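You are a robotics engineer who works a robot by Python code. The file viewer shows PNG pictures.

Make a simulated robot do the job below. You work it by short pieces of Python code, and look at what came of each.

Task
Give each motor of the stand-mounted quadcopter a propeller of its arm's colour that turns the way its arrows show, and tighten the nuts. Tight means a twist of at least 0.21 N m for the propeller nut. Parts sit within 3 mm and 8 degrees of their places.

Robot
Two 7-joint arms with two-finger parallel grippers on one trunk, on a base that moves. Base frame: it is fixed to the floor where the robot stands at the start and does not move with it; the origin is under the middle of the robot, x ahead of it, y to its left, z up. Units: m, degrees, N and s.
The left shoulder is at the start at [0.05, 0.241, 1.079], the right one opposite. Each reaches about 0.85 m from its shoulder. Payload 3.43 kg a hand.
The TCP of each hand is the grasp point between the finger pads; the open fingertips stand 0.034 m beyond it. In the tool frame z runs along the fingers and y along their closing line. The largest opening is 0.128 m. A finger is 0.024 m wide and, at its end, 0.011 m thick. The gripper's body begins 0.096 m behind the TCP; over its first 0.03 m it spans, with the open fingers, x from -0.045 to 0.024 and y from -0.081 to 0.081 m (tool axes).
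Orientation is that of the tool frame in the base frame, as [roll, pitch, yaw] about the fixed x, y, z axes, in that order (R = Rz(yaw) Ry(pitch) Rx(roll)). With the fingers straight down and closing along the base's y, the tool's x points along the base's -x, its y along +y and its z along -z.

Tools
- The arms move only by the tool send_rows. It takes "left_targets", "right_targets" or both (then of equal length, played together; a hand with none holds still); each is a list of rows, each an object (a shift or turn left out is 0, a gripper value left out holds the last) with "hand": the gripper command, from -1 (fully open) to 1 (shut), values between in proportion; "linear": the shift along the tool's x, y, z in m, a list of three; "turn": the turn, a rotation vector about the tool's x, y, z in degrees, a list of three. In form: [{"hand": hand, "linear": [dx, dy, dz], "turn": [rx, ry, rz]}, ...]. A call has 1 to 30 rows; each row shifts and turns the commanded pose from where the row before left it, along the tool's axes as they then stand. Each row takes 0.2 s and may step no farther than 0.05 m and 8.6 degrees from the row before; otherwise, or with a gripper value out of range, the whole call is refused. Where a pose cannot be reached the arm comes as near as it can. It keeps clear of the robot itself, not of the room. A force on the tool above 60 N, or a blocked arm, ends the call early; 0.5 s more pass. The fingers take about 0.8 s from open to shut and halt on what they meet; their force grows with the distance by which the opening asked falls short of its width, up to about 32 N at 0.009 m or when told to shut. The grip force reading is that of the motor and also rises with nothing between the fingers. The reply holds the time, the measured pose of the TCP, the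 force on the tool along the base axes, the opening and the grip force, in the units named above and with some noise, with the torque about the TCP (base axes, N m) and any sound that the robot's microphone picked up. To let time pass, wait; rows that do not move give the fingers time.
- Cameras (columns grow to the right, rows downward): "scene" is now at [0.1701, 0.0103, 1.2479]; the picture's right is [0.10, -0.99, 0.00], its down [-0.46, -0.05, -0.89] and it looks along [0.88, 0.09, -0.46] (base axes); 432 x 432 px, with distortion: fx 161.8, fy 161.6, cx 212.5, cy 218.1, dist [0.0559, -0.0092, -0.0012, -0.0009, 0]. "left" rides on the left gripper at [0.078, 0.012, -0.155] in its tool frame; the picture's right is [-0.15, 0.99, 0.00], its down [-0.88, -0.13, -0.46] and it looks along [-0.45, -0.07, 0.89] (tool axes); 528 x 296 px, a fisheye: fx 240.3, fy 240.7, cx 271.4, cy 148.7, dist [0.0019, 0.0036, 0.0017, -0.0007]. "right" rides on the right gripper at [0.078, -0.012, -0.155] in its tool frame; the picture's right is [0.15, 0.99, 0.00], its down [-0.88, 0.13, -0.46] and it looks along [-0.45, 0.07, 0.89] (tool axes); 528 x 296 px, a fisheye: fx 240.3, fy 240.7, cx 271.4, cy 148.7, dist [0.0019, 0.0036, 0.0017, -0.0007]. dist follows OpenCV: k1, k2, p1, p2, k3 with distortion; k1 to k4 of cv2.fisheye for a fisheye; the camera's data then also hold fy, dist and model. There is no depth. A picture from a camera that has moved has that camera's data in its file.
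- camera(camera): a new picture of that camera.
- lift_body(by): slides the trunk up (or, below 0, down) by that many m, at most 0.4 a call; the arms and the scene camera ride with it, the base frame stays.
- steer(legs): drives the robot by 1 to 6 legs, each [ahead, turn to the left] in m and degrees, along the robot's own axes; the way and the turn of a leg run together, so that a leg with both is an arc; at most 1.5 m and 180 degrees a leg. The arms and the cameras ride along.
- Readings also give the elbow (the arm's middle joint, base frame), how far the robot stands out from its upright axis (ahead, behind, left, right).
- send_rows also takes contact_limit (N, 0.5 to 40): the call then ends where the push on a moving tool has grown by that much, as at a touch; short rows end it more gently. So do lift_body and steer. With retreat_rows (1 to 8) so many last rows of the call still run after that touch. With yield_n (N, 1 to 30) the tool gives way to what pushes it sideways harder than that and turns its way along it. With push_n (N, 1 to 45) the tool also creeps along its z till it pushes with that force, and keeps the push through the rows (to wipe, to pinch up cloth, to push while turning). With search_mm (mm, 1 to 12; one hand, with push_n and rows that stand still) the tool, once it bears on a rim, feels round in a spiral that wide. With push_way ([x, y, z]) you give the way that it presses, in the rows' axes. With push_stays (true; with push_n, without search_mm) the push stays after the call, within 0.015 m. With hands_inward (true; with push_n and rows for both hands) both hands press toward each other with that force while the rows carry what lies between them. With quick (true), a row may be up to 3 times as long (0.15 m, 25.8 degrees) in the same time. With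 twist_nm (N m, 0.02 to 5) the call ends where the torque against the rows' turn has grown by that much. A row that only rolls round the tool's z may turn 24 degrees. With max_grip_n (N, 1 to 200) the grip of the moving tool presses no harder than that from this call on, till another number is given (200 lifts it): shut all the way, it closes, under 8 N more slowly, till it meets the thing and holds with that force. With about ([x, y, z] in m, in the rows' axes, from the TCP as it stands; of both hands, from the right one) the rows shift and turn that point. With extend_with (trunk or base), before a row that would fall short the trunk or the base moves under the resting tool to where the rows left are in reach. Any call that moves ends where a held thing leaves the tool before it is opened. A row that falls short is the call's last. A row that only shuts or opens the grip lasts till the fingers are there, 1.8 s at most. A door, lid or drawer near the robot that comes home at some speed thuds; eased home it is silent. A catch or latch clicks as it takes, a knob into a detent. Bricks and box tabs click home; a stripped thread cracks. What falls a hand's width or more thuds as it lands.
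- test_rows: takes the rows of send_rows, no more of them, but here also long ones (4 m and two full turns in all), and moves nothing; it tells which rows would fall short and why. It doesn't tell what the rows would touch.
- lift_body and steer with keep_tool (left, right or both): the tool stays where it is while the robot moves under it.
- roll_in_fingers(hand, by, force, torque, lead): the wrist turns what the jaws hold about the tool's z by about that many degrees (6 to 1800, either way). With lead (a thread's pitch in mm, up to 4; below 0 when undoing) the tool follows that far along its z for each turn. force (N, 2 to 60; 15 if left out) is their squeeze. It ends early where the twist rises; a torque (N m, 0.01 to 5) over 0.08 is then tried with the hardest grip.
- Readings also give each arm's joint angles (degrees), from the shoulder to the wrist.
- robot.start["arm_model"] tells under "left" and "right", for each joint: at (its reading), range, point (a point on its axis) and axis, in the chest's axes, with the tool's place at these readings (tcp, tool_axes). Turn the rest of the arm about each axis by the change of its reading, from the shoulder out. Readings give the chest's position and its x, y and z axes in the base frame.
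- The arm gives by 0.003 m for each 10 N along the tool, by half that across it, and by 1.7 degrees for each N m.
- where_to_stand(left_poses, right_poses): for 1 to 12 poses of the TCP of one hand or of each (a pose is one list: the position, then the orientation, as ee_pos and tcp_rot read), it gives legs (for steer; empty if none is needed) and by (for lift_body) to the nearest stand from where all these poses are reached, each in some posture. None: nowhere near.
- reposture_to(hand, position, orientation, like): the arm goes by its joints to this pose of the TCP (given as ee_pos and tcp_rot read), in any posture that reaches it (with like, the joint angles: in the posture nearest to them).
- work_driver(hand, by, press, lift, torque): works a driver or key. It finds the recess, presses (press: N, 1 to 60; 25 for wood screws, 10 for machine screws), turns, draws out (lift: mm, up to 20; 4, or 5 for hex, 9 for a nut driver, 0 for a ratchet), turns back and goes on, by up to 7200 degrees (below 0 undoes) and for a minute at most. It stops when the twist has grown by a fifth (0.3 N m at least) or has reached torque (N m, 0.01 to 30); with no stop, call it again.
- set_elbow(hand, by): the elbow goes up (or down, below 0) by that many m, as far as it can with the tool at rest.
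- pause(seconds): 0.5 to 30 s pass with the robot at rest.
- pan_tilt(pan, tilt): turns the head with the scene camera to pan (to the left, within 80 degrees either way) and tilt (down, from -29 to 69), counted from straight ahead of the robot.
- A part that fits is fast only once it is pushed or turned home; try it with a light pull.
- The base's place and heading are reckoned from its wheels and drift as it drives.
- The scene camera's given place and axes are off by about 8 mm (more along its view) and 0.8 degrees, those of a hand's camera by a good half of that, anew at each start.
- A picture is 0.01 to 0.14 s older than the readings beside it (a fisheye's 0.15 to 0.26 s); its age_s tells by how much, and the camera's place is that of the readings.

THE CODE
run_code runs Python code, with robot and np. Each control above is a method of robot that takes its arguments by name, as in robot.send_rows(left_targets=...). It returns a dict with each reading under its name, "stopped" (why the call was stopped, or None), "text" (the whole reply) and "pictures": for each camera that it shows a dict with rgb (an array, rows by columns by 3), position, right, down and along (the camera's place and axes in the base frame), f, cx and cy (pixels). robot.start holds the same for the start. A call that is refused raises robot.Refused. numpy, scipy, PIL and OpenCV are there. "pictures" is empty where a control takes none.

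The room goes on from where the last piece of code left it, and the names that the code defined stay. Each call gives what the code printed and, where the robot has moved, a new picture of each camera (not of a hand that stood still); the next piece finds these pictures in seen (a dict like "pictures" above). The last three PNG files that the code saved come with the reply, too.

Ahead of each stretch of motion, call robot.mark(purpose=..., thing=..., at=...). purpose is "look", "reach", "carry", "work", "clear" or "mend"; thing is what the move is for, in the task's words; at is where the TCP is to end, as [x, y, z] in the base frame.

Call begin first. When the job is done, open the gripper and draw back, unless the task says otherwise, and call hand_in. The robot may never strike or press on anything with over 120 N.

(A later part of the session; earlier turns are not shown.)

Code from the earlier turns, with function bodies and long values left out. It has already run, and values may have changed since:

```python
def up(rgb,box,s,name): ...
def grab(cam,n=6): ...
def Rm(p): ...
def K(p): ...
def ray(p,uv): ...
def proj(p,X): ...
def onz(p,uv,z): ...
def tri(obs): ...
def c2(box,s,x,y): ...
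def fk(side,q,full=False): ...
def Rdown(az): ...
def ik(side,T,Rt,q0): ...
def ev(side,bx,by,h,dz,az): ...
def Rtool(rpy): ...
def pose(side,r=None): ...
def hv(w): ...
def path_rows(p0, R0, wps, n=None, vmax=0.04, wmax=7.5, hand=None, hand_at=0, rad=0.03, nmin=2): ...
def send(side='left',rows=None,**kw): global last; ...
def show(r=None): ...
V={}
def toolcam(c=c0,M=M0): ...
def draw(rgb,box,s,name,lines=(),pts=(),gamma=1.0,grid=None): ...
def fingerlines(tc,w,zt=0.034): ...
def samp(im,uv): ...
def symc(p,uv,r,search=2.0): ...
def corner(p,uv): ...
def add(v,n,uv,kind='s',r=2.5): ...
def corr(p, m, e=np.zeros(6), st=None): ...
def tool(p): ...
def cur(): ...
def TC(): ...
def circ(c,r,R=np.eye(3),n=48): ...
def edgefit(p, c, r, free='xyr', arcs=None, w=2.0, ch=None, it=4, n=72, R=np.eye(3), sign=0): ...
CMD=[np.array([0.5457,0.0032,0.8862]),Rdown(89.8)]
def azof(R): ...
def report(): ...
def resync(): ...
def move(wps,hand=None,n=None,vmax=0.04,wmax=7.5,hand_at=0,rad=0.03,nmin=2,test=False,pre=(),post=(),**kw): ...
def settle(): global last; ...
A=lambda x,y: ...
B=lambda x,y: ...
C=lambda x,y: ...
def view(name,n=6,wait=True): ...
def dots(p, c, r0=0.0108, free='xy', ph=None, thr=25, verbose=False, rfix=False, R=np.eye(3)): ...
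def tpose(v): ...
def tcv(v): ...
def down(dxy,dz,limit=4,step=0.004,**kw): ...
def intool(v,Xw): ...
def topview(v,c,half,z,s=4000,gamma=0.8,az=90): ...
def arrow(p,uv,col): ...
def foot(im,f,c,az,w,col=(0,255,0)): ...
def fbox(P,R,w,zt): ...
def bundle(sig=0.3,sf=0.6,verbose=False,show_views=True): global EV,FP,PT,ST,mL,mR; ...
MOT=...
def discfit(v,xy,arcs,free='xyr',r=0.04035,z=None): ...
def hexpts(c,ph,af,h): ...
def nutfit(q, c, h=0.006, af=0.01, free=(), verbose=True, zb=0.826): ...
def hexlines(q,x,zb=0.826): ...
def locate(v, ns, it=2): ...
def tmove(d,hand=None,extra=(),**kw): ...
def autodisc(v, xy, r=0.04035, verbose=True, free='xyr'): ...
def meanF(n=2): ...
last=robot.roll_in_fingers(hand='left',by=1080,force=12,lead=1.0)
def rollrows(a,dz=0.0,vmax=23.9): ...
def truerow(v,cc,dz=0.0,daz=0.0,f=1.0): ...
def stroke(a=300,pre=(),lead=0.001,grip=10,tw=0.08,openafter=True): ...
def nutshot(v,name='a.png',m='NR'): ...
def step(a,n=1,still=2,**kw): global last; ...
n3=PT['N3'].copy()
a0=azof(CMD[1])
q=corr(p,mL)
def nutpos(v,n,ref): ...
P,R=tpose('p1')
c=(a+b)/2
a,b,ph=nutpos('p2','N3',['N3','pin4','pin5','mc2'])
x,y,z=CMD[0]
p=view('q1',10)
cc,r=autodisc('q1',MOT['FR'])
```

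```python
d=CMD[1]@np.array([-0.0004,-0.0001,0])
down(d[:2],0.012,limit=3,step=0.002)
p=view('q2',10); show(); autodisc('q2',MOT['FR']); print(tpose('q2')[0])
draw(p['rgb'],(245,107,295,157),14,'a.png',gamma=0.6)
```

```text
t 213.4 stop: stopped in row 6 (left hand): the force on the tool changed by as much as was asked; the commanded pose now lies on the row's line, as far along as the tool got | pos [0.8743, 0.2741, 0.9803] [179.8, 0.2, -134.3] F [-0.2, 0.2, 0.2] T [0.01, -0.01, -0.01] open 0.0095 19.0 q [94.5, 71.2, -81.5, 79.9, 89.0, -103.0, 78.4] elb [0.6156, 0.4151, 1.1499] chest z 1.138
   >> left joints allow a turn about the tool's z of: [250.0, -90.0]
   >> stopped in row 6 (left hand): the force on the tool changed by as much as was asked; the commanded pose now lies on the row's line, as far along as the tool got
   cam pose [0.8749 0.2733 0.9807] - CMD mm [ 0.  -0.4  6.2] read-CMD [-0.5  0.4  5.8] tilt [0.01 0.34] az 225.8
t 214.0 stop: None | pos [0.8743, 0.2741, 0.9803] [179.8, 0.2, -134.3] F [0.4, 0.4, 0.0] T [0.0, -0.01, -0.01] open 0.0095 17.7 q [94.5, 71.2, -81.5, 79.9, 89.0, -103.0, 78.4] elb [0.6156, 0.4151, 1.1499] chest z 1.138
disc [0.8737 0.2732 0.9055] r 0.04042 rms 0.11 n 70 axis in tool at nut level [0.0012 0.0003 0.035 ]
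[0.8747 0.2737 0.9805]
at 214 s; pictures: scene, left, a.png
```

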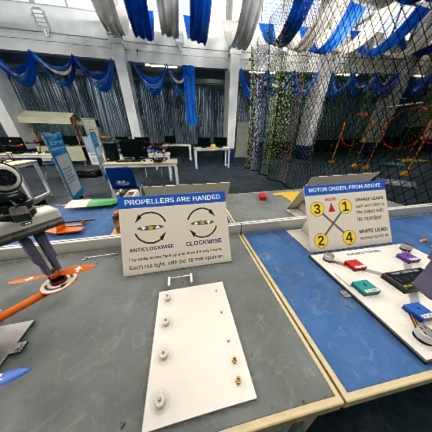

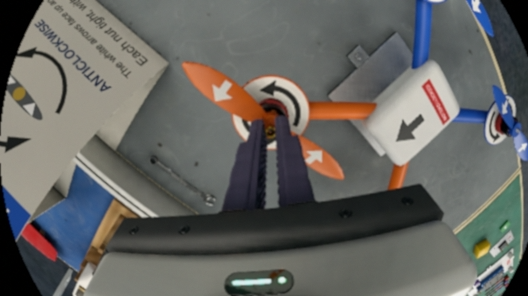

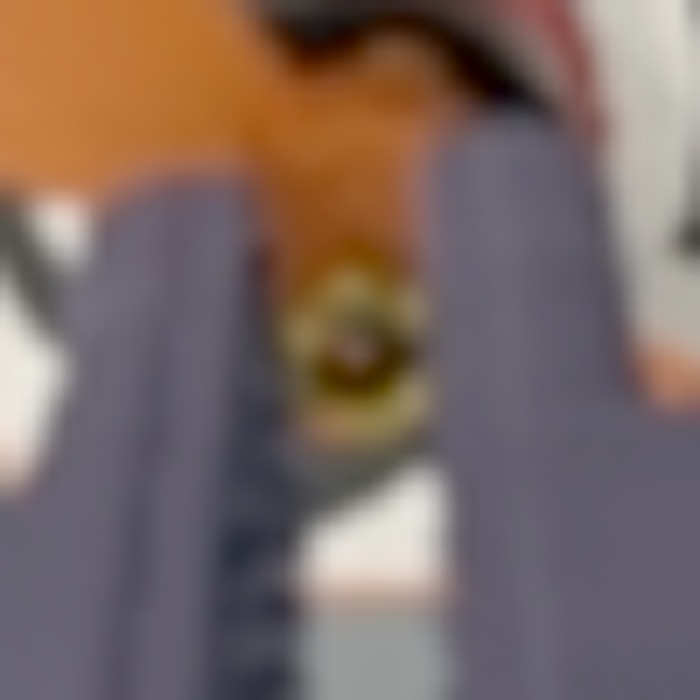

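```python
def start_thread(m,ex,ang=230):
    robot.mark(purpose="work",thing="propeller nut",at=[*MOT[m],0.975])
    send('left',rollrows(ang),push_n=3,about=[ex,0,0.033],twist_nm=0.15)
    resync(); F=np.array(last['left_wrist_force'])
    if last['stopped']: return False
    d=CMD[1].T@np.array([0,0,0.0017])
    send('left',[dict(linear=[float(x) for x in d])]+[dict(linear=[0,0,0])]*3)
    CMD[0]=CMD[0]+[0,0,0.0008]
    return last['left_wrist_force'][2]<-2.0
ok=start_thread('FR',0.001); print('caught',ok)
```

```text
t 216.8 stop: None | pos [0.8741, 0.2736, 0.9794] [-179.7, -0.5, -4.1] F [3.5, 1.7, 1.3] T [0.03, -0.07, 0.01] open 0.0095 18.1 q [87.0, 71.2, -71.5, 81.0, 86.0, -104.9, -151.2] elb [0.6173, 0.4157, 1.1388] chest z 1.138
   >> left joints allow a turn about the tool's z of: [20.0, -320.0]
t 217.6 stop: None | pos [0.8743, 0.2737, 0.9794] [179.9, -0.2, -4.5] F [2.6, 1.5, 1.6] T [0.02, -0.11, 0.03] open 0.0095 18.7 q [87.0, 71.0, -71.5, 80.4, 86.2, -105.1, -151.7] elb [0.6203, 0.4133, 1.1369] chest z 1.138
   >> left joints allow a turn about the tool's z of: [20.0, -320.0]
caught False
at 218 s; pictures: scene, left
```

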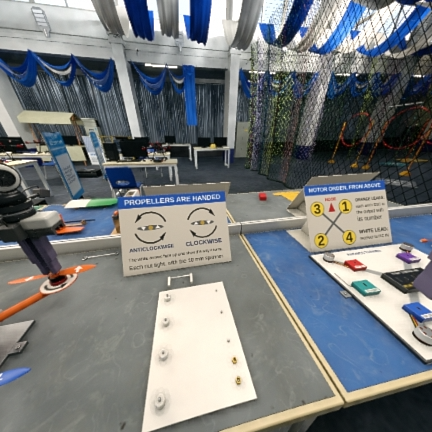

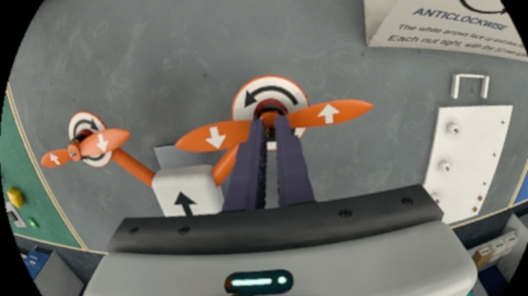

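```python
print(meanF(1))
d=CMD[1].T@np.array([0.0004,0.0002,0.0013])
send('left',[dict(linear=[float(x) for x in d])]+[dict(linear=[0,0,0])]*3)
print(meanF(1))
p=view('q3',10,wait=False); cc,r=autodisc('q3',MOT['FR']); print(tpose('q3')[0])
draw(p['rgb'],(245,107,295,157),14,'a.png',gamma=0.6)
```

```text
(array([3.1, 2.6, 1.3]), array([ 0.04, -0.08,  0.01]))
t 219.0 stop: None | pos [0.8744, 0.2737, 0.9795] [-179.9, 0.1, -4.2] F [0.9, 1.8, -1.8] T [0.08, -0.04, -0.05] open 0.0095 18.1 q [87.0, 70.8, -71.5, 80.1, 86.2, -105.4, -151.6] elb [0.6178, 0.4105, 1.1417] chest z 1.138
   >> left joints allow a turn about the tool's z of: [20.0, -320.0]
(array([ 1.2,  2.2, -2.3]), array([ 0.08, -0.04, -0.01]))
disc [0.875  0.2734 0.9055] r 0.0405 rms 0.08 n 73 axis in tool at nut level [0.0012 0.0002 0.0346]
[0.8738 0.2736 0.9801]
at 220 s; pictures: scene, a.png
```

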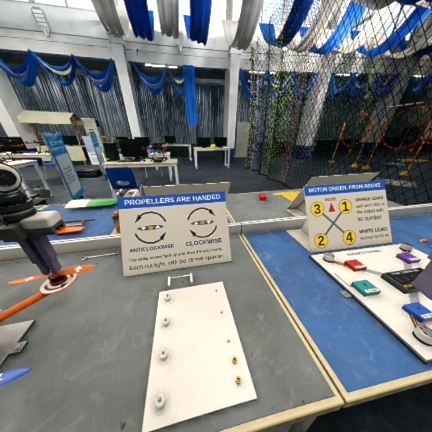

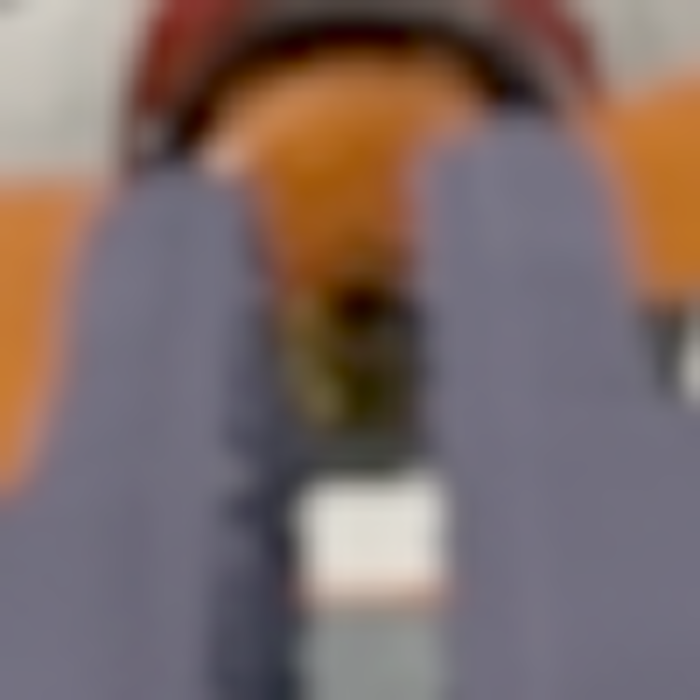

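```python
d=CMD[1].T@np.array([0.0001,0.0003,0.001])
send('left',[dict(linear=[float(x) for x in d])]+[dict(linear=[0,0,0])]*3)
if last['left_wrist_force'][2]<-3.5:
    send('left',[dict(linear=[0,0,0.0015],hand=hv(0.018)),dict(hand=hv(0.018))]); settle(); resync()
    cc=nutshot('q4',m='FR'); print(tpose('q4')[0],np.degrees(tpose('q4')[1][:2,2]))
```

```text
t 220.4 stop: None | pos [0.8745, 0.2736, 0.9795] [-179.9, 0.1, -4.2] F [0.2, 2.5, -5.2] T [0.11, -0.02, 0.01] open 0.0095 18.4 q [87.1, 70.7, -71.5, 80.0, 86.2, -105.5, -151.5] elb [0.6173, 0.414, 1.1389] chest z 1.138
   >> left joints allow a turn about the tool's z of: [20.0, -320.0]
t 221.4 stop: None | pos [0.8726, 0.2734, 0.9808] [-179.9, 0.1, -4.2] F [-0.7, 0.6, -0.1] T [-0.02, -0.02, 0.01] open 0.0186 0.0 q [87.1, 70.8, -71.4, 80.2, 86.3, -105.5, -151.4] elb [0.6173, 0.414, 1.1389] chest z 1.138
   >> left joints allow a turn about the tool's z of: [20.0, -320.0]
disc [0.8745 0.2737 0.9055] r 0.04051 rms 0.09 n 76 axis in tool at nut level [ 0.0022 -0.0003  0.0349]
[0.8724 0.2735 0.9804] [-0.1035  0.0558]
at 222 s; pictures: scene, left, a.png
```

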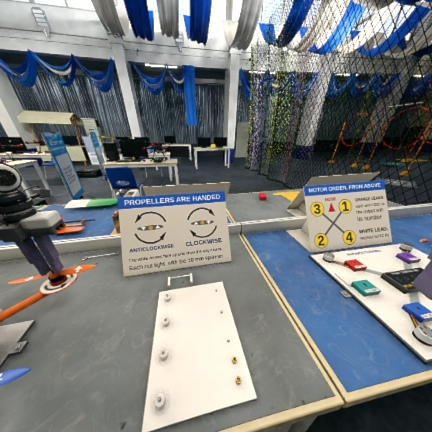

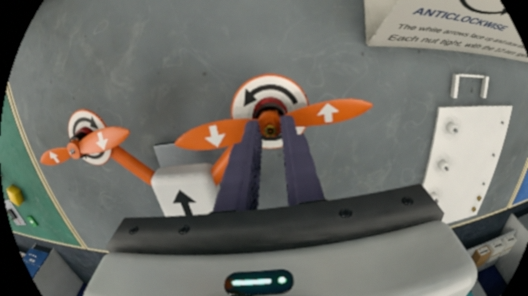

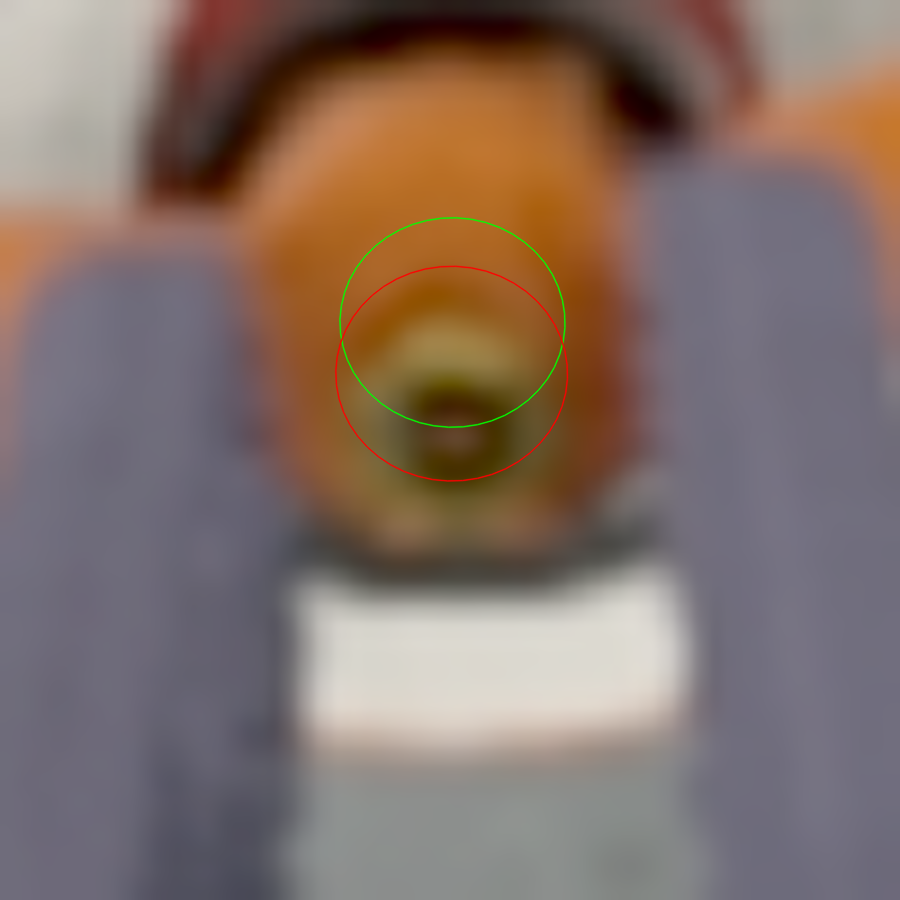

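```python
def brief(tag):
    print(tag,'t',last['clock'],last['left_ee_pos'],'az',last['left_tcp_rot'][2],'F',last['left_wrist_force'],'Tz',last['left_wrist_torque'][2],'open',last['left_opening'],'elb z',last['left_elbow'][2],last['stopped'] or '')
def rundown(m,v,cc,z0=0.9793,nmax=7,a=300):
    global last
    P,R=tpose(v); pre=[truerow(v,cc,dz=P[2]-z0)]; zc=z0
    for k in range(nmax):
        rows=pre+rollrows(-a)+[dict(hand=1.0)]
        last=robot.send_rows(left_targets=rows,max_grip_n=10); brief('back')
        if last['stopped'] or not 0.0085<last['left_opening']<0.0112: return False
        dz=min(0.0008,max(zc-0.9752,0)); zc-=dz
        last=robot.send_rows(left_targets=rollrows(a,dz),twist_nm=0.08); brief('turn')
        if last['stopped']: resync(); return True
        CMD[0]=CMD[0]-[0,0,dz]
        last=robot.send_rows(left_targets=[dict(hand=hv(0.018))])
        vv='%s_%d'%(m,k); view(vv,4,wait=False); c,r=autodisc(vv,MOT[m]); P,R=tpose(vv)
        pre=[truerow(vv,P[:2]+0.5*(c[:2]-P[:2]))] if np.linalg.norm(c[:2]-P[:2])>0.0009 else []
    return False
print(rundown('FR','q4',cc))
cc=nutshot('q5',m='FR'); show()
```

```text
back t 227.1 [0.8746, 0.2735, 0.9806] az -63.9 F [-3.5, -2.2, 0.0] Tz 0.02 open 0.0093 elb z 1.1335 
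turn t 230.3 [0.875, 0.274, 0.9797] az -4.2 F [-2.9, 0.2, 2.6] Tz 0.01 open 0.0093 elb z 1.1373 
disc [0.8747 0.2744 0.9055] r 0.04058 rms 0.12 n 79 axis in tool at nut level [-0.0001 -0.0001  0.033 ]
back t 235.4 [0.8738, 0.2738, 0.9796] az -63.8 F [-0.6, -0.1, -0.5] Tz 0.01 open 0.0092 elb z 1.1306 
turn t 238.7 [0.8746, 0.2735, 0.9779] az -4.3 F [0.3, -0.1, 1.9] Tz 0.03 open 0.0091 elb z 1.1392 
disc [0.8748 0.2736 0.9055] r 0.04053 rms 0.15 n 79 axis in tool at nut level [0.0004 0.0002 0.0317]
back t 243.7 [0.8746, 0.2733, 0.9772] az -63.9 F [-2.8, -1.6, -1.0] Tz -0.01 open 0.0096 elb z 1.1261 
turn t 246.9 [0.8746, 0.2736, 0.9764] az -4.3 F [-2.5, 0.6, 0.6] Tz 0.0 open 0.0095 elb z 1.1327 
disc [0.8756 0.2733 0.9055] r 0.04049 rms 0.1 n 73 axis in tool at nut level [0.0005 0.0003 0.0314]
back t 251.7 [0.873, 0.2742, 0.9764] az -64.1 F [-2.7, 0.7, -0.1] Tz 0.0 open 0.0096 elb z 1.1267 
turn t 255.0 [0.8756, 0.275, 0.9757] az -4.2 F [-4.0, -0.9, 0.3] Tz 0.05 open 0.0095 elb z 1.1324 
disc [0.8748 0.2737 0.9055] r 0.04059 rms 0.12 n 73 axis in tool at nut level [0.0002 0.0002 0.0305]
back t 260.2 [0.8736, 0.2739, 0.9761] az -64.1 F [-2.6, -0.8, 0.0] Tz 0.02 open 0.0095 elb z 1.1187 
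turn t 263.4 [0.8731, 0.2739, 0.9751] az -4.1 F [-2.8, 1.0, 2.6] Tz -0.01 open 0.0095 elb z 1.1323 
disc [0.8748 0.2736 0.9055] r 0.04062 rms 0.1 n 77 axis in tool at nut level [0.0005 0.0002 0.0297]
back t 268.7 [0.8745, 0.2738, 0.9749] az -64.1 F [-0.4, 0.2, -0.4] Tz 0.02 open 0.0094 elb z 1.1151 
turn t 270.0 [0.8746, 0.273, 0.974] az -121.5 F [-0.8, 1.4, 0.0] Tz 0.06 open 0.0093 elb z 1.1155 stopped in row 5 (left hand): the torque grew by the amount asked; the commanded pose is now the measured one
True
disc [0.8737 0.273  0.9055] r 0.04039 rms 0.09 n 66 axis in tool at nut level [0.0013 0.0004 0.0284]
t 270.5 stop: None | pos [0.8746, 0.2729, 0.974] [-180.0, 0.0, -121.3] F [0.9, 1.9, 0.1] T [0.06, 0.02, 0.06] open 0.0099 9.7 q [64.6, 67.6, -44.9, 81.1, 76.7, -109.2, 90.1] elb [0.6209, 0.4056, 1.1155] chest z 1.1588
at 271 s; pictures: scene, left, a.png
```

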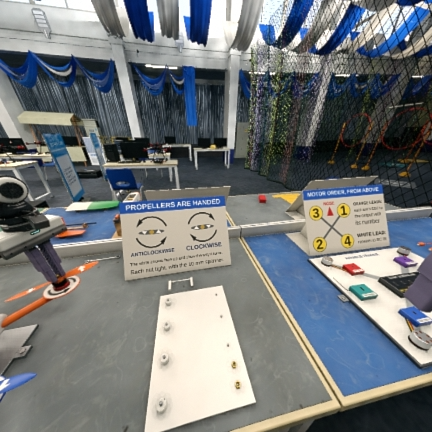

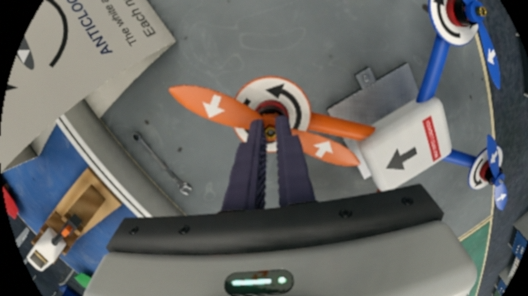

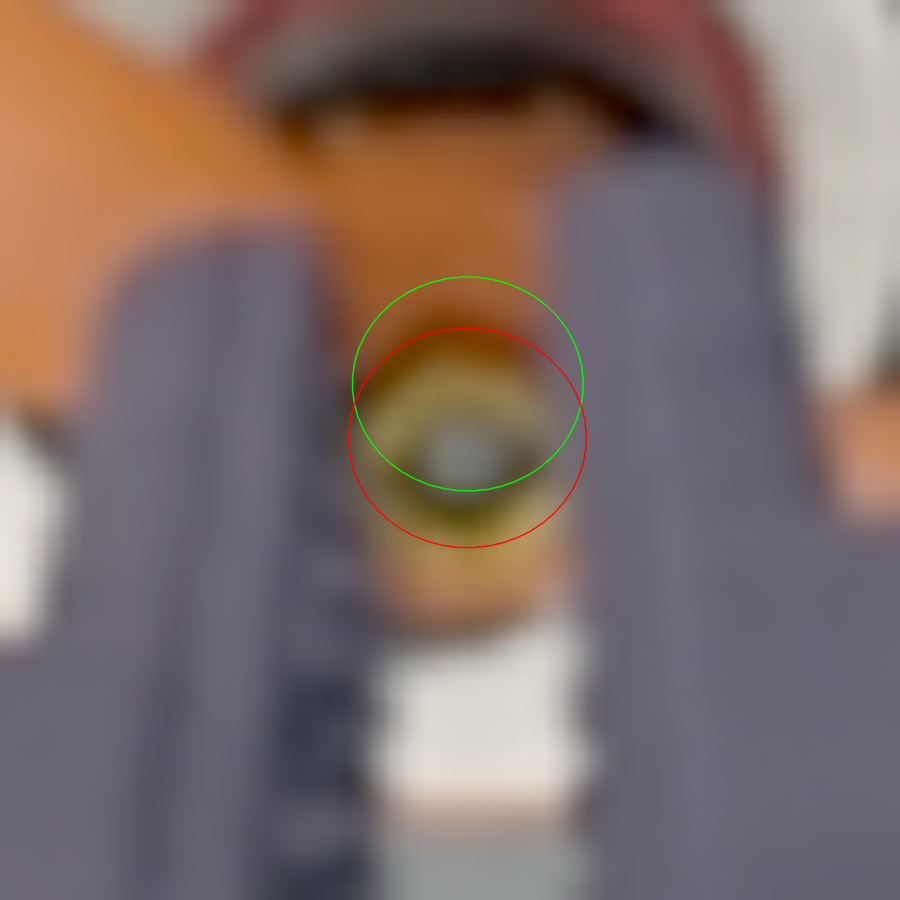

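```python
robot.mark(purpose="clear",thing="propeller nut",at=[CMD[0][0],CMD[0][1],1.0])
send('left',[dict(hand=hv(0.024))])
view('q6',10)
n2=PT['N2'].copy()
robot.mark(purpose="reach",thing="propeller nut",at=[n2[0],n2[1],0.8625])
x,y,z=CMD[0]; a0=azof(CMD[1])
move([([x,y,1.003],a0),([0.74,0.08,0.995],228),([n2[0],n2[1],0.915],215),([n2[0],n2[1],0.872],215)],rad=0.03,vmax=0.042)
p=view('r1',10); q=corr(p,mL)
a,b,ph=nutpos('r1','N2',['N2','N1','pin3','mc1'])
nutfit(corr(p,mL,EV['r1']),PT['N1'],h=0.0075,af=0.0104)
draw(p['rgb'],(210,65,320,160),10,'a.png',fingerlines(TC(),last['left_opening']),[proj(q,n2)],gamma=0.8)
draw(V['q6']['rgb'],(245,107,295,157),14,'b.png',gamma=0.6)
```

```text
t 271.3 stop: None | pos [0.8743, 0.2744, 0.9737] [-179.8, 0.0, -121.9] F [-0.2, 0.4, 0.0] T [-0.03, -0.02, -0.01] open 0.0239 0.0 q [64.6, 67.6, -45.0, 81.1, 76.7, -109.2, 89.6] elb [0.6209, 0.4056, 1.1155] chest z 1.1588
   >> left joints allow a turn about the tool's z of: [260.0, -80.0]
t 275.6 stop: None | pos [0.5588, -0.1583, 0.8715] [179.9, 0.3, -145.1] F [-0.5, 0.5, -0.1] T [0.02, 0.0, 0.0] open 0.0239 0.1 q [80.2, 11.0, -88.6, 106.5, 80.7, -92.6, 154.0] elb [0.6841, 0.1125, 1.0996] chest z 1.1515
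   >> left joints allow a turn about the tool's z of: [320.0, -20.0]
   cam pose [ 0.56   -0.1577  0.8724] - CMD mm [0.9 1.8 0.4] read-CMD [-0.3  1.2 -0.5] tilt [0.2  0.38] az 214.9
locate r1 [-0.1  0.8  0.6] [ 0.07 -0.13  0.05] res [ 0.5 -0.3  0.2 -0.7 -1.5  0.8 -0.2  0.5] TCP [ 0.5591 -0.1579  0.8724]
nut [ 0.5596 -0.1597] flat az 36.8 af 0.0103 h 0.0075 blur 1.13 cost 410.5
in tool: hexfit [ 0.0009 -0.0018  0.0424] sym [ 0.001  -0.0019  0.0424]
nut [ 0.5263 -0.1533] flat az 48.8 af 0.0104 h 0.0075 blur 1.05 cost 395.3
at 276 s; pictures: scene, left, a.png, b.png
```

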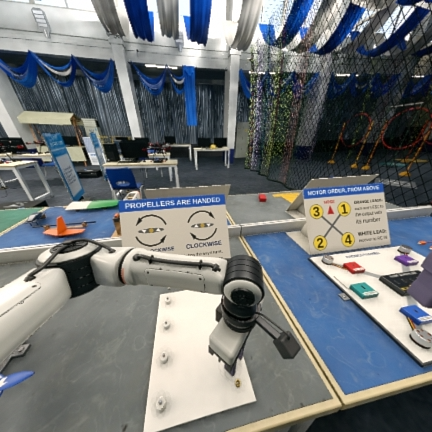

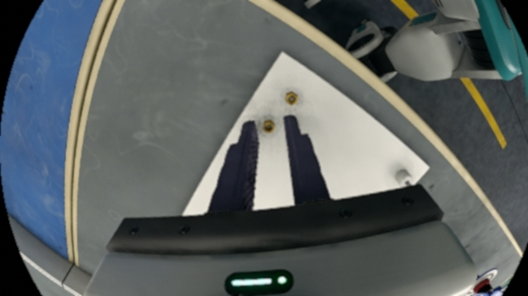

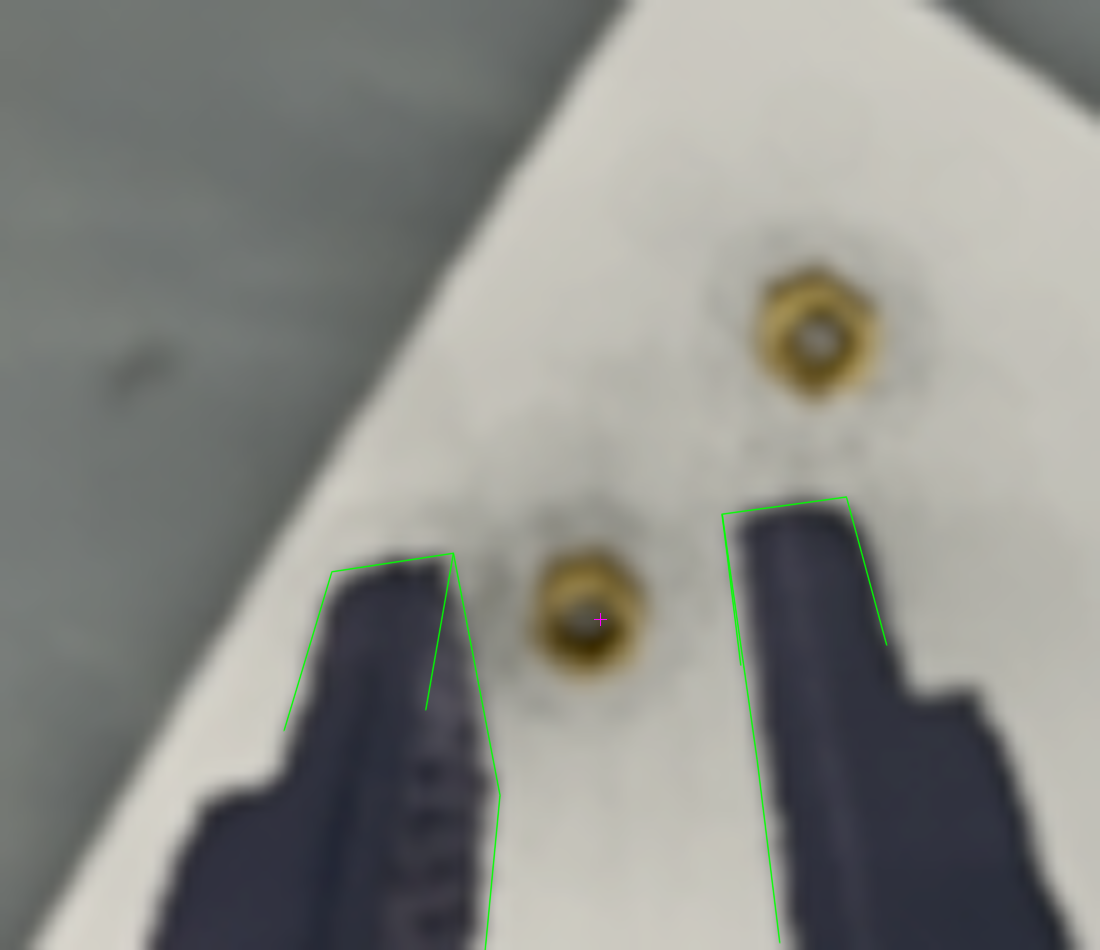

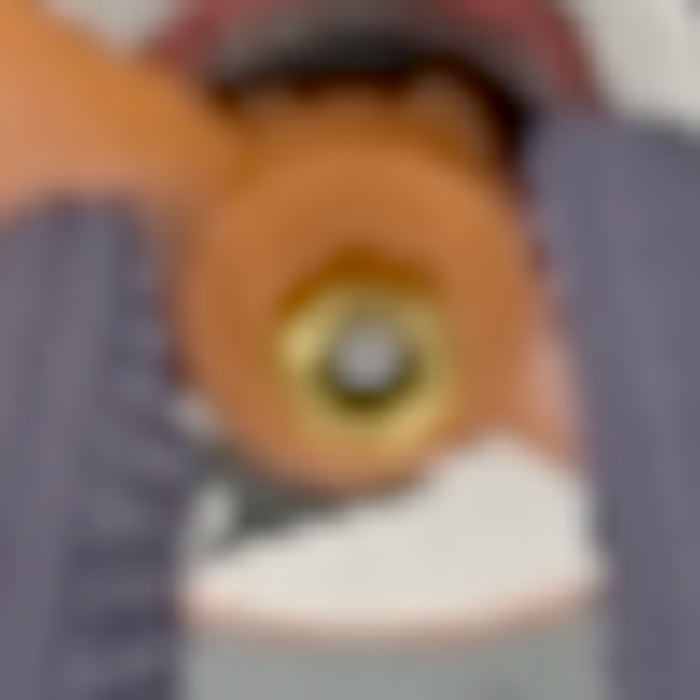

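```python
P,R=tpose('r1'); c=(a+b)/2; PT['N2'][:2]=c
move([(CMD[0]+[c[0]-P[0],c[1]-P[1],0.8625-P[2]],186.5)],vmax=0.01,wmax=7)
view('r2',10); a,b,ph=nutpos('r2','N2',['N2','N1','mc1','mc2'])
draw(V['r2']['rgb'],(240,85,310,160),12,'a.png',fingerlines(TC(),last['left_opening']),[proj(TC(),[0,0,0.0325])],gamma=0.8)
```

```text
t 277.7 stop: None | pos [0.5582, -0.1609, 0.8618] [-179.9, 0.2, -173.5] F [-0.5, -0.2, -0.2] T [-0.04, 0.0, 0.0] open 0.0239 0.1 q [80.1, 10.8, -90.4, 105.9, 79.9, -90.6, 125.5] elb [0.6865, 0.1101, 1.0967] chest z 1.1515
   >> left joints allow a turn about the tool's z of: [290.0, -50.0]
   cam pose [ 0.5593 -0.1616  0.8618] - CMD mm [-0.3 -0.2 -0.3] read-CMD [-1.4  0.5 -0.3] tilt [0.29 0.03] az 186.5
locate r2 [0.2 0.4 0.2] [ 0.13 -0.04 -0.07] res [ 0.2  0.1 -0.1 -1.6 -0.1  0.2  0.   0.1] TCP [ 0.5594 -0.1608  0.8622]
nut [ 0.5596 -0.1599] flat az 52.7 af 0.0104 h 0.0075 blur 1.14 cost 913.8
in tool: hexfit [-0.0001  0.0009  0.0322] sym [0.0001 0.0008 0.0322]
at 278 s; pictures: scene, left, a.png
```

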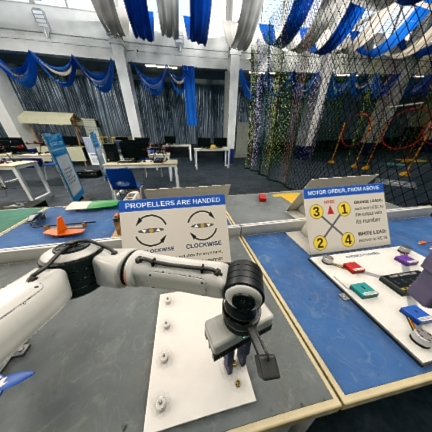

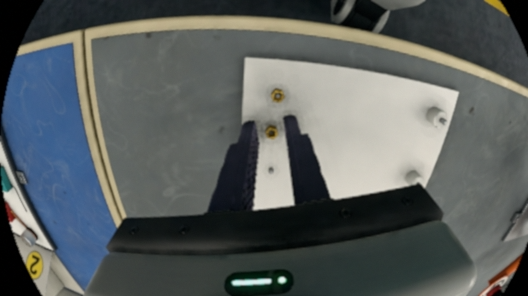

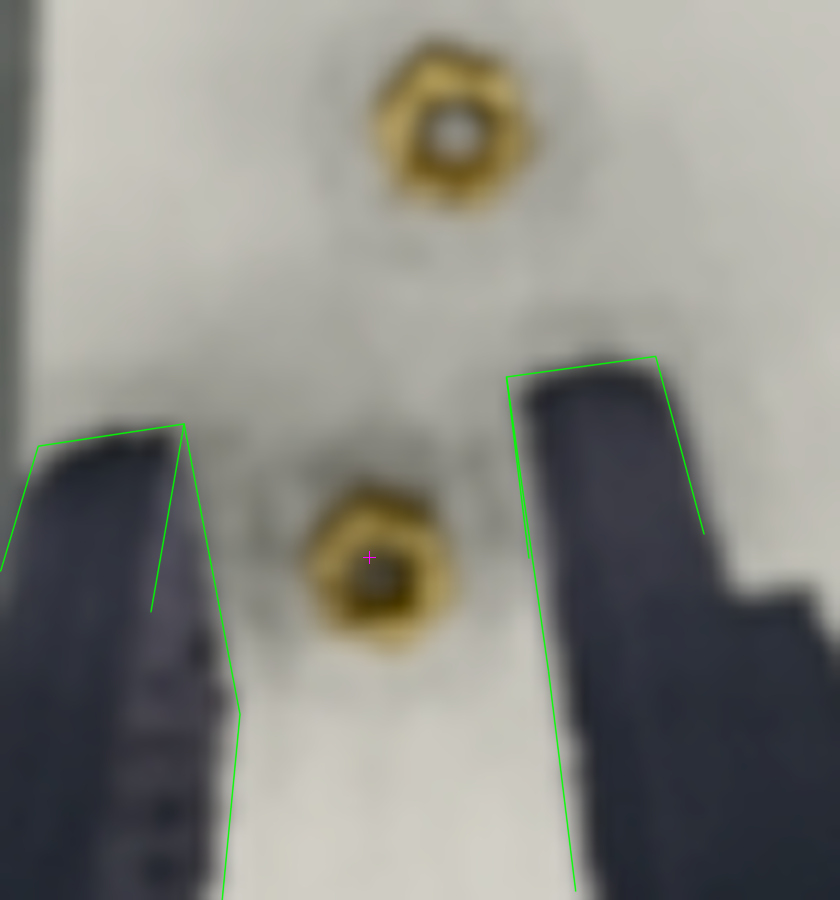

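```python
d=CMD[1]@np.array([0,0.0008,0])
move([(CMD[0]+d,198.5)],nmin=2,wmax=100,n=2,post=[dict(hand=1.0)],max_grip_n=18)
assert 0.0082<last['left_opening']<0.0108
MOT['NL']=np.array([0.6562,0.5517])
robot.mark(purpose="carry",thing="propeller nut",at=[*MOT['NL'],0.98])
x,y,z=CMD[0]
move([([x,y,0.90],198.5),([0.665,0.08,1.003],215),([0.675,0.33,1.005],245),([0.660,0.52,1.003],265),([*MOT['NL'],0.999],270),([*MOT['NL'],0.9865],270)],rad=0.02,vmax=0.042,wmax=8.3)
p=view('s1',10); cc,r=autodisc('s1',MOT['NL'])
draw(p['rgb'],(215,55,325,165),7,'a.png',[proj(corr(p,mL),circ(cc,r))],gamma=0.8)
draw(p['rgb'],(255,117,285,147),25,'b.png',[proj(TC(),hexpts([0,0,z],90,0.010,0)[[0,1,2,3,4,5,0]]) for z in (0.028,0.036)],gamma=0.6)
```

```text
t 280.1 stop: None | pos [0.5591, -0.1588, 0.8619] [179.9, 0.3, -161.4] F [-0.1, 0.0, 0.5] T [0.01, -0.01, 0.03] open 0.0093 19.4 q [79.3, 11.0, -89.6, 106.2, 79.3, -91.6, 137.5] elb [0.6855, 0.1122, 1.0942] chest z 1.1515
   >> left joints allow a turn about the tool's z of: [310.0, -40.0]
   cam pose [ 0.5584 -0.1589  0.8614] - CMD mm [-1.1  1.6 -0.7] read-CMD [-0.4  1.8 -0.2] tilt [0.25 0.07] az 198.6
t 284.8 stop: None | pos [0.6573, 0.5531, 0.9861] [-179.8, -0.1, -90.3] F [0.3, 0.2, -0.3] T [0.02, 0.01, -0.01] open 0.0092 19.7 q [73.9, 124.7, -70.5, 93.2, 99.6, -95.4, 84.1] elb [0.363, 0.5053, 1.1896] chest z 1.139
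   >> left joints allow a turn about the tool's z of: [250.0, -90.0]
   cam pose [0.6579 0.5535 0.9859] - CMD mm [ 1.7  1.8 -0.6] read-CMD [ 1.1  1.4 -0.4] tilt [ 0.2  -0.17] az 269.7
disc [0.6552 0.551  0.9055] r 0.04022 rms 0.09 n 79 axis in tool at nut level [0.0013 0.0021 0.0409]
at 285 s; pictures: scene, left, a.png, b.png
```

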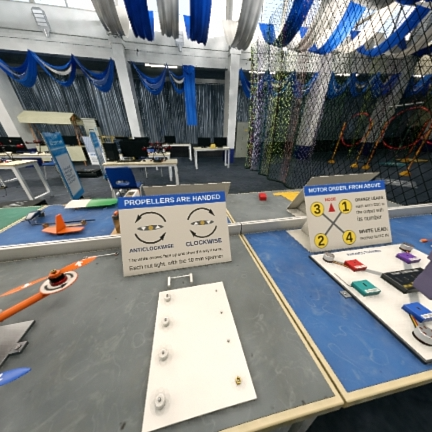

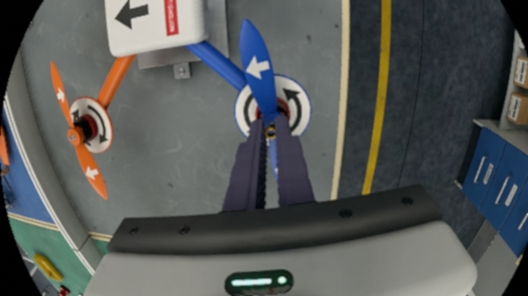

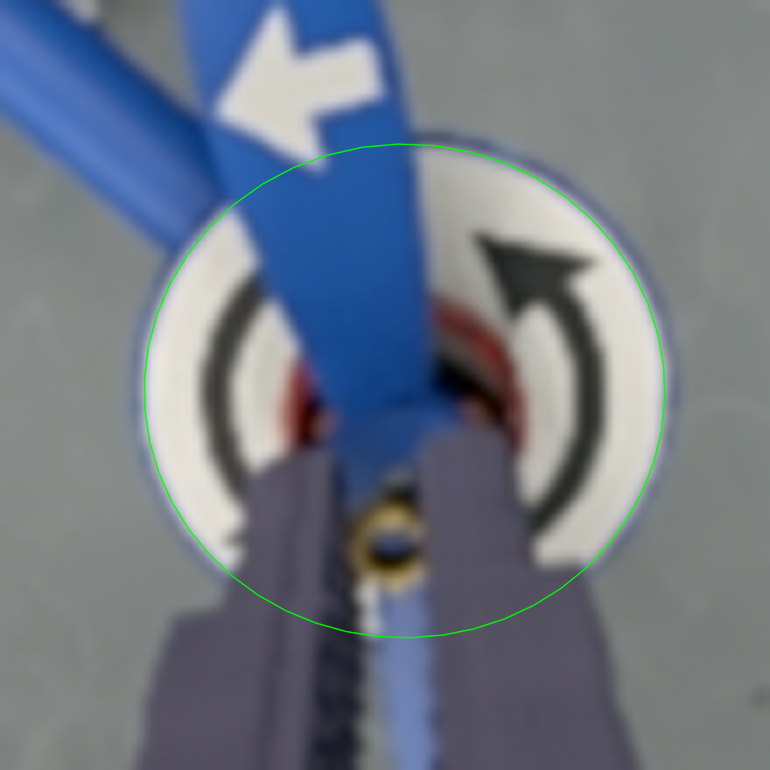

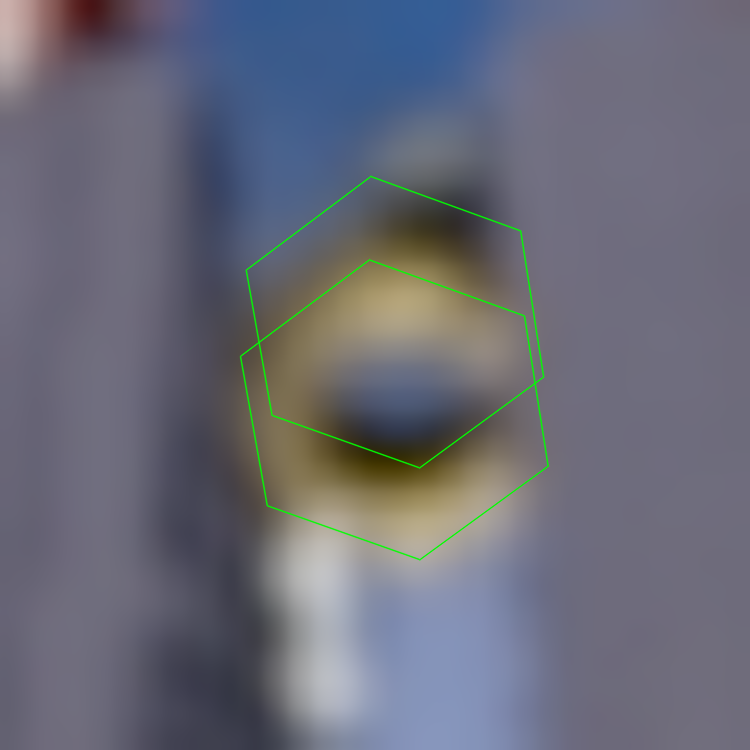

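```python
d=CMD[1]@np.array([0.0017,0.0018,0])
down(d[:2],0.012,limit=3,step=0.002)
p=view('s2',10); show(); autodisc('s2',MOT['NL']); print(tpose('s2')[0])
draw(p['rgb'],(245,107,295,157),14,'a.png',gamma=0.6)
```

```text
t 286.9 stop: stopped in row 5 (left hand): the force on the tool changed by as much as was asked; the commanded pose now lies on the row's line, as far along as the tool got | pos [0.6561, 0.5509, 0.9804] [-179.7, 0.1, -90.3] F [0.3, 0.9, -0.5] T [-0.02, 0.01, -0.02] open 0.0092 19.2 q [74.1, 125.2, -71.5, 94.2, 99.5, -94.4, 84.5] elb [0.359, 0.5041, 1.1877] chest z 1.139
   >> left joints allow a turn about the tool's z of: [250.0, -90.0]
   >> stopped in row 5 (left hand): the force on the tool changed by as much as was asked; the commanded pose now lies on the row's line, as far along as the tool got
   cam pose [0.6554 0.5504 0.9805] - CMD mm [1.  0.4 6. ] read-CMD [1.7 0.9 5.9] tilt [0.32 0.1 ] az 269.7
t 287.4 stop: None | pos [0.6561, 0.5509, 0.9804] [-179.7, 0.1, -90.3] F [-0.1, -0.7, 0.1] T [0.01, 0.0, -0.01] open 0.0092 19.0 q [74.1, 125.2, -71.5, 94.2, 99.5, -94.4, 84.5] elb [0.359, 0.5041, 1.1877] chest z 1.139
disc [0.6548 0.5502 0.9055] r 0.0401 rms 0.07 n 77 axis in tool at nut level [0.0002 0.0004 0.0349]
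[0.6551 0.5503 0.9804]
at 287 s; pictures: scene, left, a.png
```

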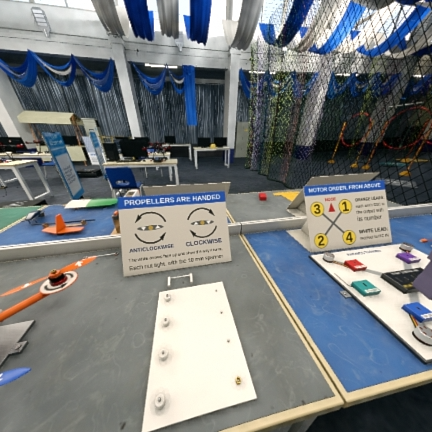

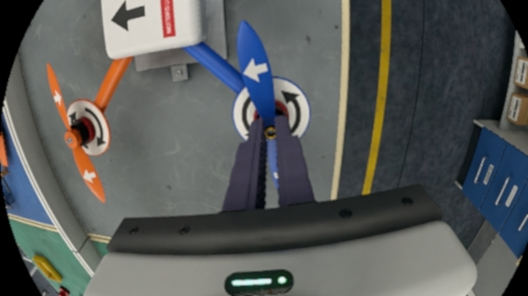

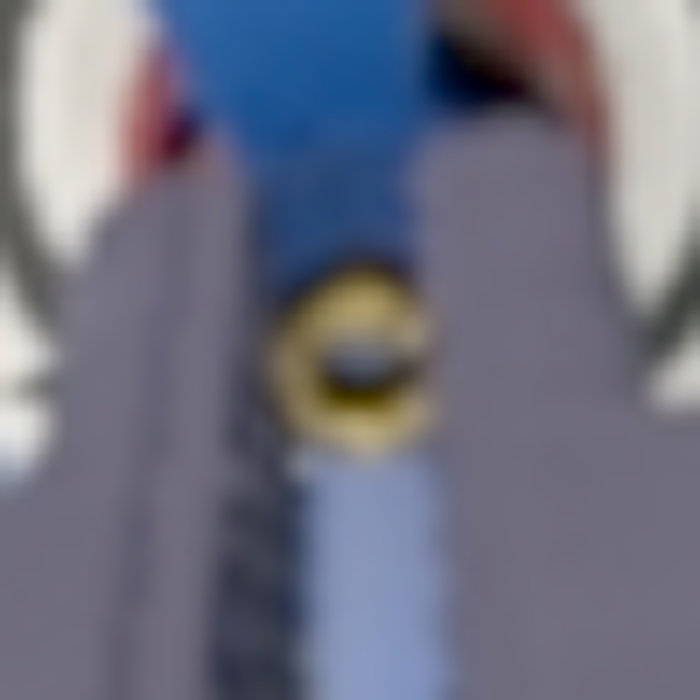

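```python
def start_thread(m,ex,ang=230):
    robot.mark(purpose="work",thing="propeller nut",at=[*MOT[m],0.975])
    send('left',rollrows(ang),push_n=3,about=[ex,0,0.033],twist_nm=0.15)
    resync()
    if last['stopped']: return False
    for lift in (0.0024,0.0013,0.001):
        send('left',[dict(linear=[0,0,-lift])]+[dict(linear=[0,0,0])]*2)
        if last['left_wrist_force'][2]<-3.3: return True
        if last['left_ee_pos'][2]-CMD[0][2]>0.0025: return False
    return False
def finish_nut(m,tag):
    send('left',[dict(linear=[0,0,0.0012],hand=hv(0.018)),dict(hand=hv(0.018))]); resync()
    view(tag,6,wait=False); cc,r=autodisc(tag,MOT[m])
    print('seated',rundown(m,tag,cc))
    nutshot(tag+'e',m=m); show()
ok=start_thread('NL',-0.0002); print('caught',ok)
if ok: finish_nut('NL','s3')
```

```text
t 290.4 stop: None | pos [0.6561, 0.5515, 0.9805] [179.9, -0.3, 39.6] F [0.7, 3.1, 2.3] T [0.06, -0.03, 0.0] open 0.0092 19.0 q [79.2, 124.2, -72.9, 94.0, 96.5, -97.3, -145.4] elb [0.3562, 0.5061, 1.1749] chest z 1.1391
   >> left joints allow a turn about the tool's z of: [20.0, -320.0]
t 291.4 stop: None | pos [0.6561, 0.5515, 0.9805] [179.9, -0.2, 39.8] F [1.1, 2.8, -2.1] T [0.04, -0.06, 0.0] open 0.0092 18.6 q [79.1, 124.1, -72.8, 93.9, 96.6, -97.5, -145.2] elb [0.361, 0.5051, 1.1727] chest z 1.139
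   >> left joints allow a turn about the tool's z of: [20.0, -320.0]
t 292.0 stop: None | pos [0.6562, 0.5515, 0.9806] [180.0, -0.2, 39.8] F [-0.5, 2.8, -7.6] T [0.05, -0.01, 0.01] open 0.0092 19.0 q [79.0, 124.1, -72.7, 93.9, 96.7, -97.6, -145.1] elb [0.3607, 0.5048, 1.1766] chest z 1.1388
   >> left joints allow a turn about the tool's z of: [20.0, -320.0]
caught True
t 292.9 stop: None | pos [0.6555, 0.5504, 0.9817] [179.9, -0.2, 39.8] F [-1.3, 0.0, -0.8] T [-0.02, -0.01, -0.01] open 0.0184 0.1 q [78.9, 124.0, -72.4, 93.9, 96.8, -97.8, -145.0] elb [0.3607, 0.5048, 1.1766] chest z 1.1382
   >> left joints allow a turn about the tool's z of: [20.0, -320.0]
disc [0.6559 0.5526 0.9055] r 0.03995 rms 0.11 n 72 axis in tool at nut level [ 0.0014 -0.0008  0.0361]
back t 297.4 [0.6564, 0.5524, 0.9807] az -20.0 F [-0.3, -3.8, 1.0] Tz 0.01 open 0.0096 elb z 1.2384 
turn t 300.7 [0.6548, 0.5517, 0.979] az 39.3 F [-0.6, -4.9, 1.0] Tz 0.0 open 0.0095 elb z 1.174 
disc [0.6559 0.5521 0.9055] r 0.04019 rms 0.12 n 70 axis in tool at nut level [0.0005 0.0004 0.0329]
back t 305.9 [0.6548, 0.5515, 0.9787] az -20.1 F [-1.7, -1.9, -0.3] Tz -0.01 open 0.0095 elb z 1.2466 
turn t 309.1 [0.6544, 0.5526, 0.9777] az 39.6 F [-0.7, -2.3, 1.4] Tz 0.05 open 0.0094 elb z 1.1774 
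disc [0.6559 0.551  0.9055] r 0.04027 rms 0.1 n 69 axis in tool at nut level [-0.0009  0.0012  0.0316]
back t 314.4 [0.6543, 0.5524, 0.9771] az -20.4 F [-1.1, -1.5, 0.2] Tz -0.05 open 0.0097 elb z 1.2435 
turn t 317.7 [0.6551, 0.551, 0.9762] az 39.4 F [-1.6, -3.5, -0.2] Tz -0.03 open 0.0096 elb z 1.1764 
disc [0.6562 0.551  0.9055] r 0.0402 rms 0.09 n 69 axis in tool at nut level [-0.0005  0.0011  0.0308]
back t 322.9 [0.6572, 0.5503, 0.9764] az -20.3 F [0.4, 0.8, -0.5] Tz 0.03 open 0.0094 elb z 1.2413 
turn t 326.2 [0.6562, 0.5516, 0.9743] az 39.7 F [-0.8, 0.1, 0.2] Tz 0.02 open 0.0094 elb z 1.1745 
disc [0.6558 0.5512 0.9055] r 0.04025 rms 0.1 n 67 axis in tool at nut level [-0.0005  0.0003  0.0301]
back t 331.0 [0.6552, 0.5519, 0.9754] az -20.3 F [-1.0, -1.6, 0.6] Tz 0.01 open 0.0096 elb z 1.2447 
turn t 334.2 [0.656, 0.5509, 0.9744] az 39.6 F [-0.6, -0.2, 2.3] Tz 0.03 open 0.0095 elb z 1.1771 
disc [0.656  0.5509 0.9055] r 0.04035 rms 0.11 n 69 axis in tool at nut level [-0.0003  0.0004  0.0292]
back t 339.2 [0.656, 0.5504, 0.974] az -20.1 F [0.0, 0.4, 1.9] Tz -0.01 open 0.0095 elb z 1.2403 
turn t 340.6 [0.6557, 0.5506, 0.9729] az -69.3 F [1.0, 0.7, -0.6] Tz -0.09 open 0.0095 elb z 1.2243 stopped in row 3 (left hand): the torque grew by the amount asked; the commanded pose is now the measured one
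seated True
disc [0.6556 0.5506 0.9055] r 0.04014 rms 0.07 n 68 axis in tool at nut level [-0.      0.0003  0.0283]
t 341.1 stop: None | pos [0.6557, 0.5506, 0.9729] [179.9, 0.0, -69.4] F [0.4, -0.5, 0.6] T [-0.01, 0.01, -0.04] open 0.0094 18.9 q [61.0, 127.7, -69.3, 94.1, 107.1, -85.9, 103.5] elb [0.3604, 0.4947, 1.2239] chest z 1.134
at 341 s; pictures: scene, left, a.png
```

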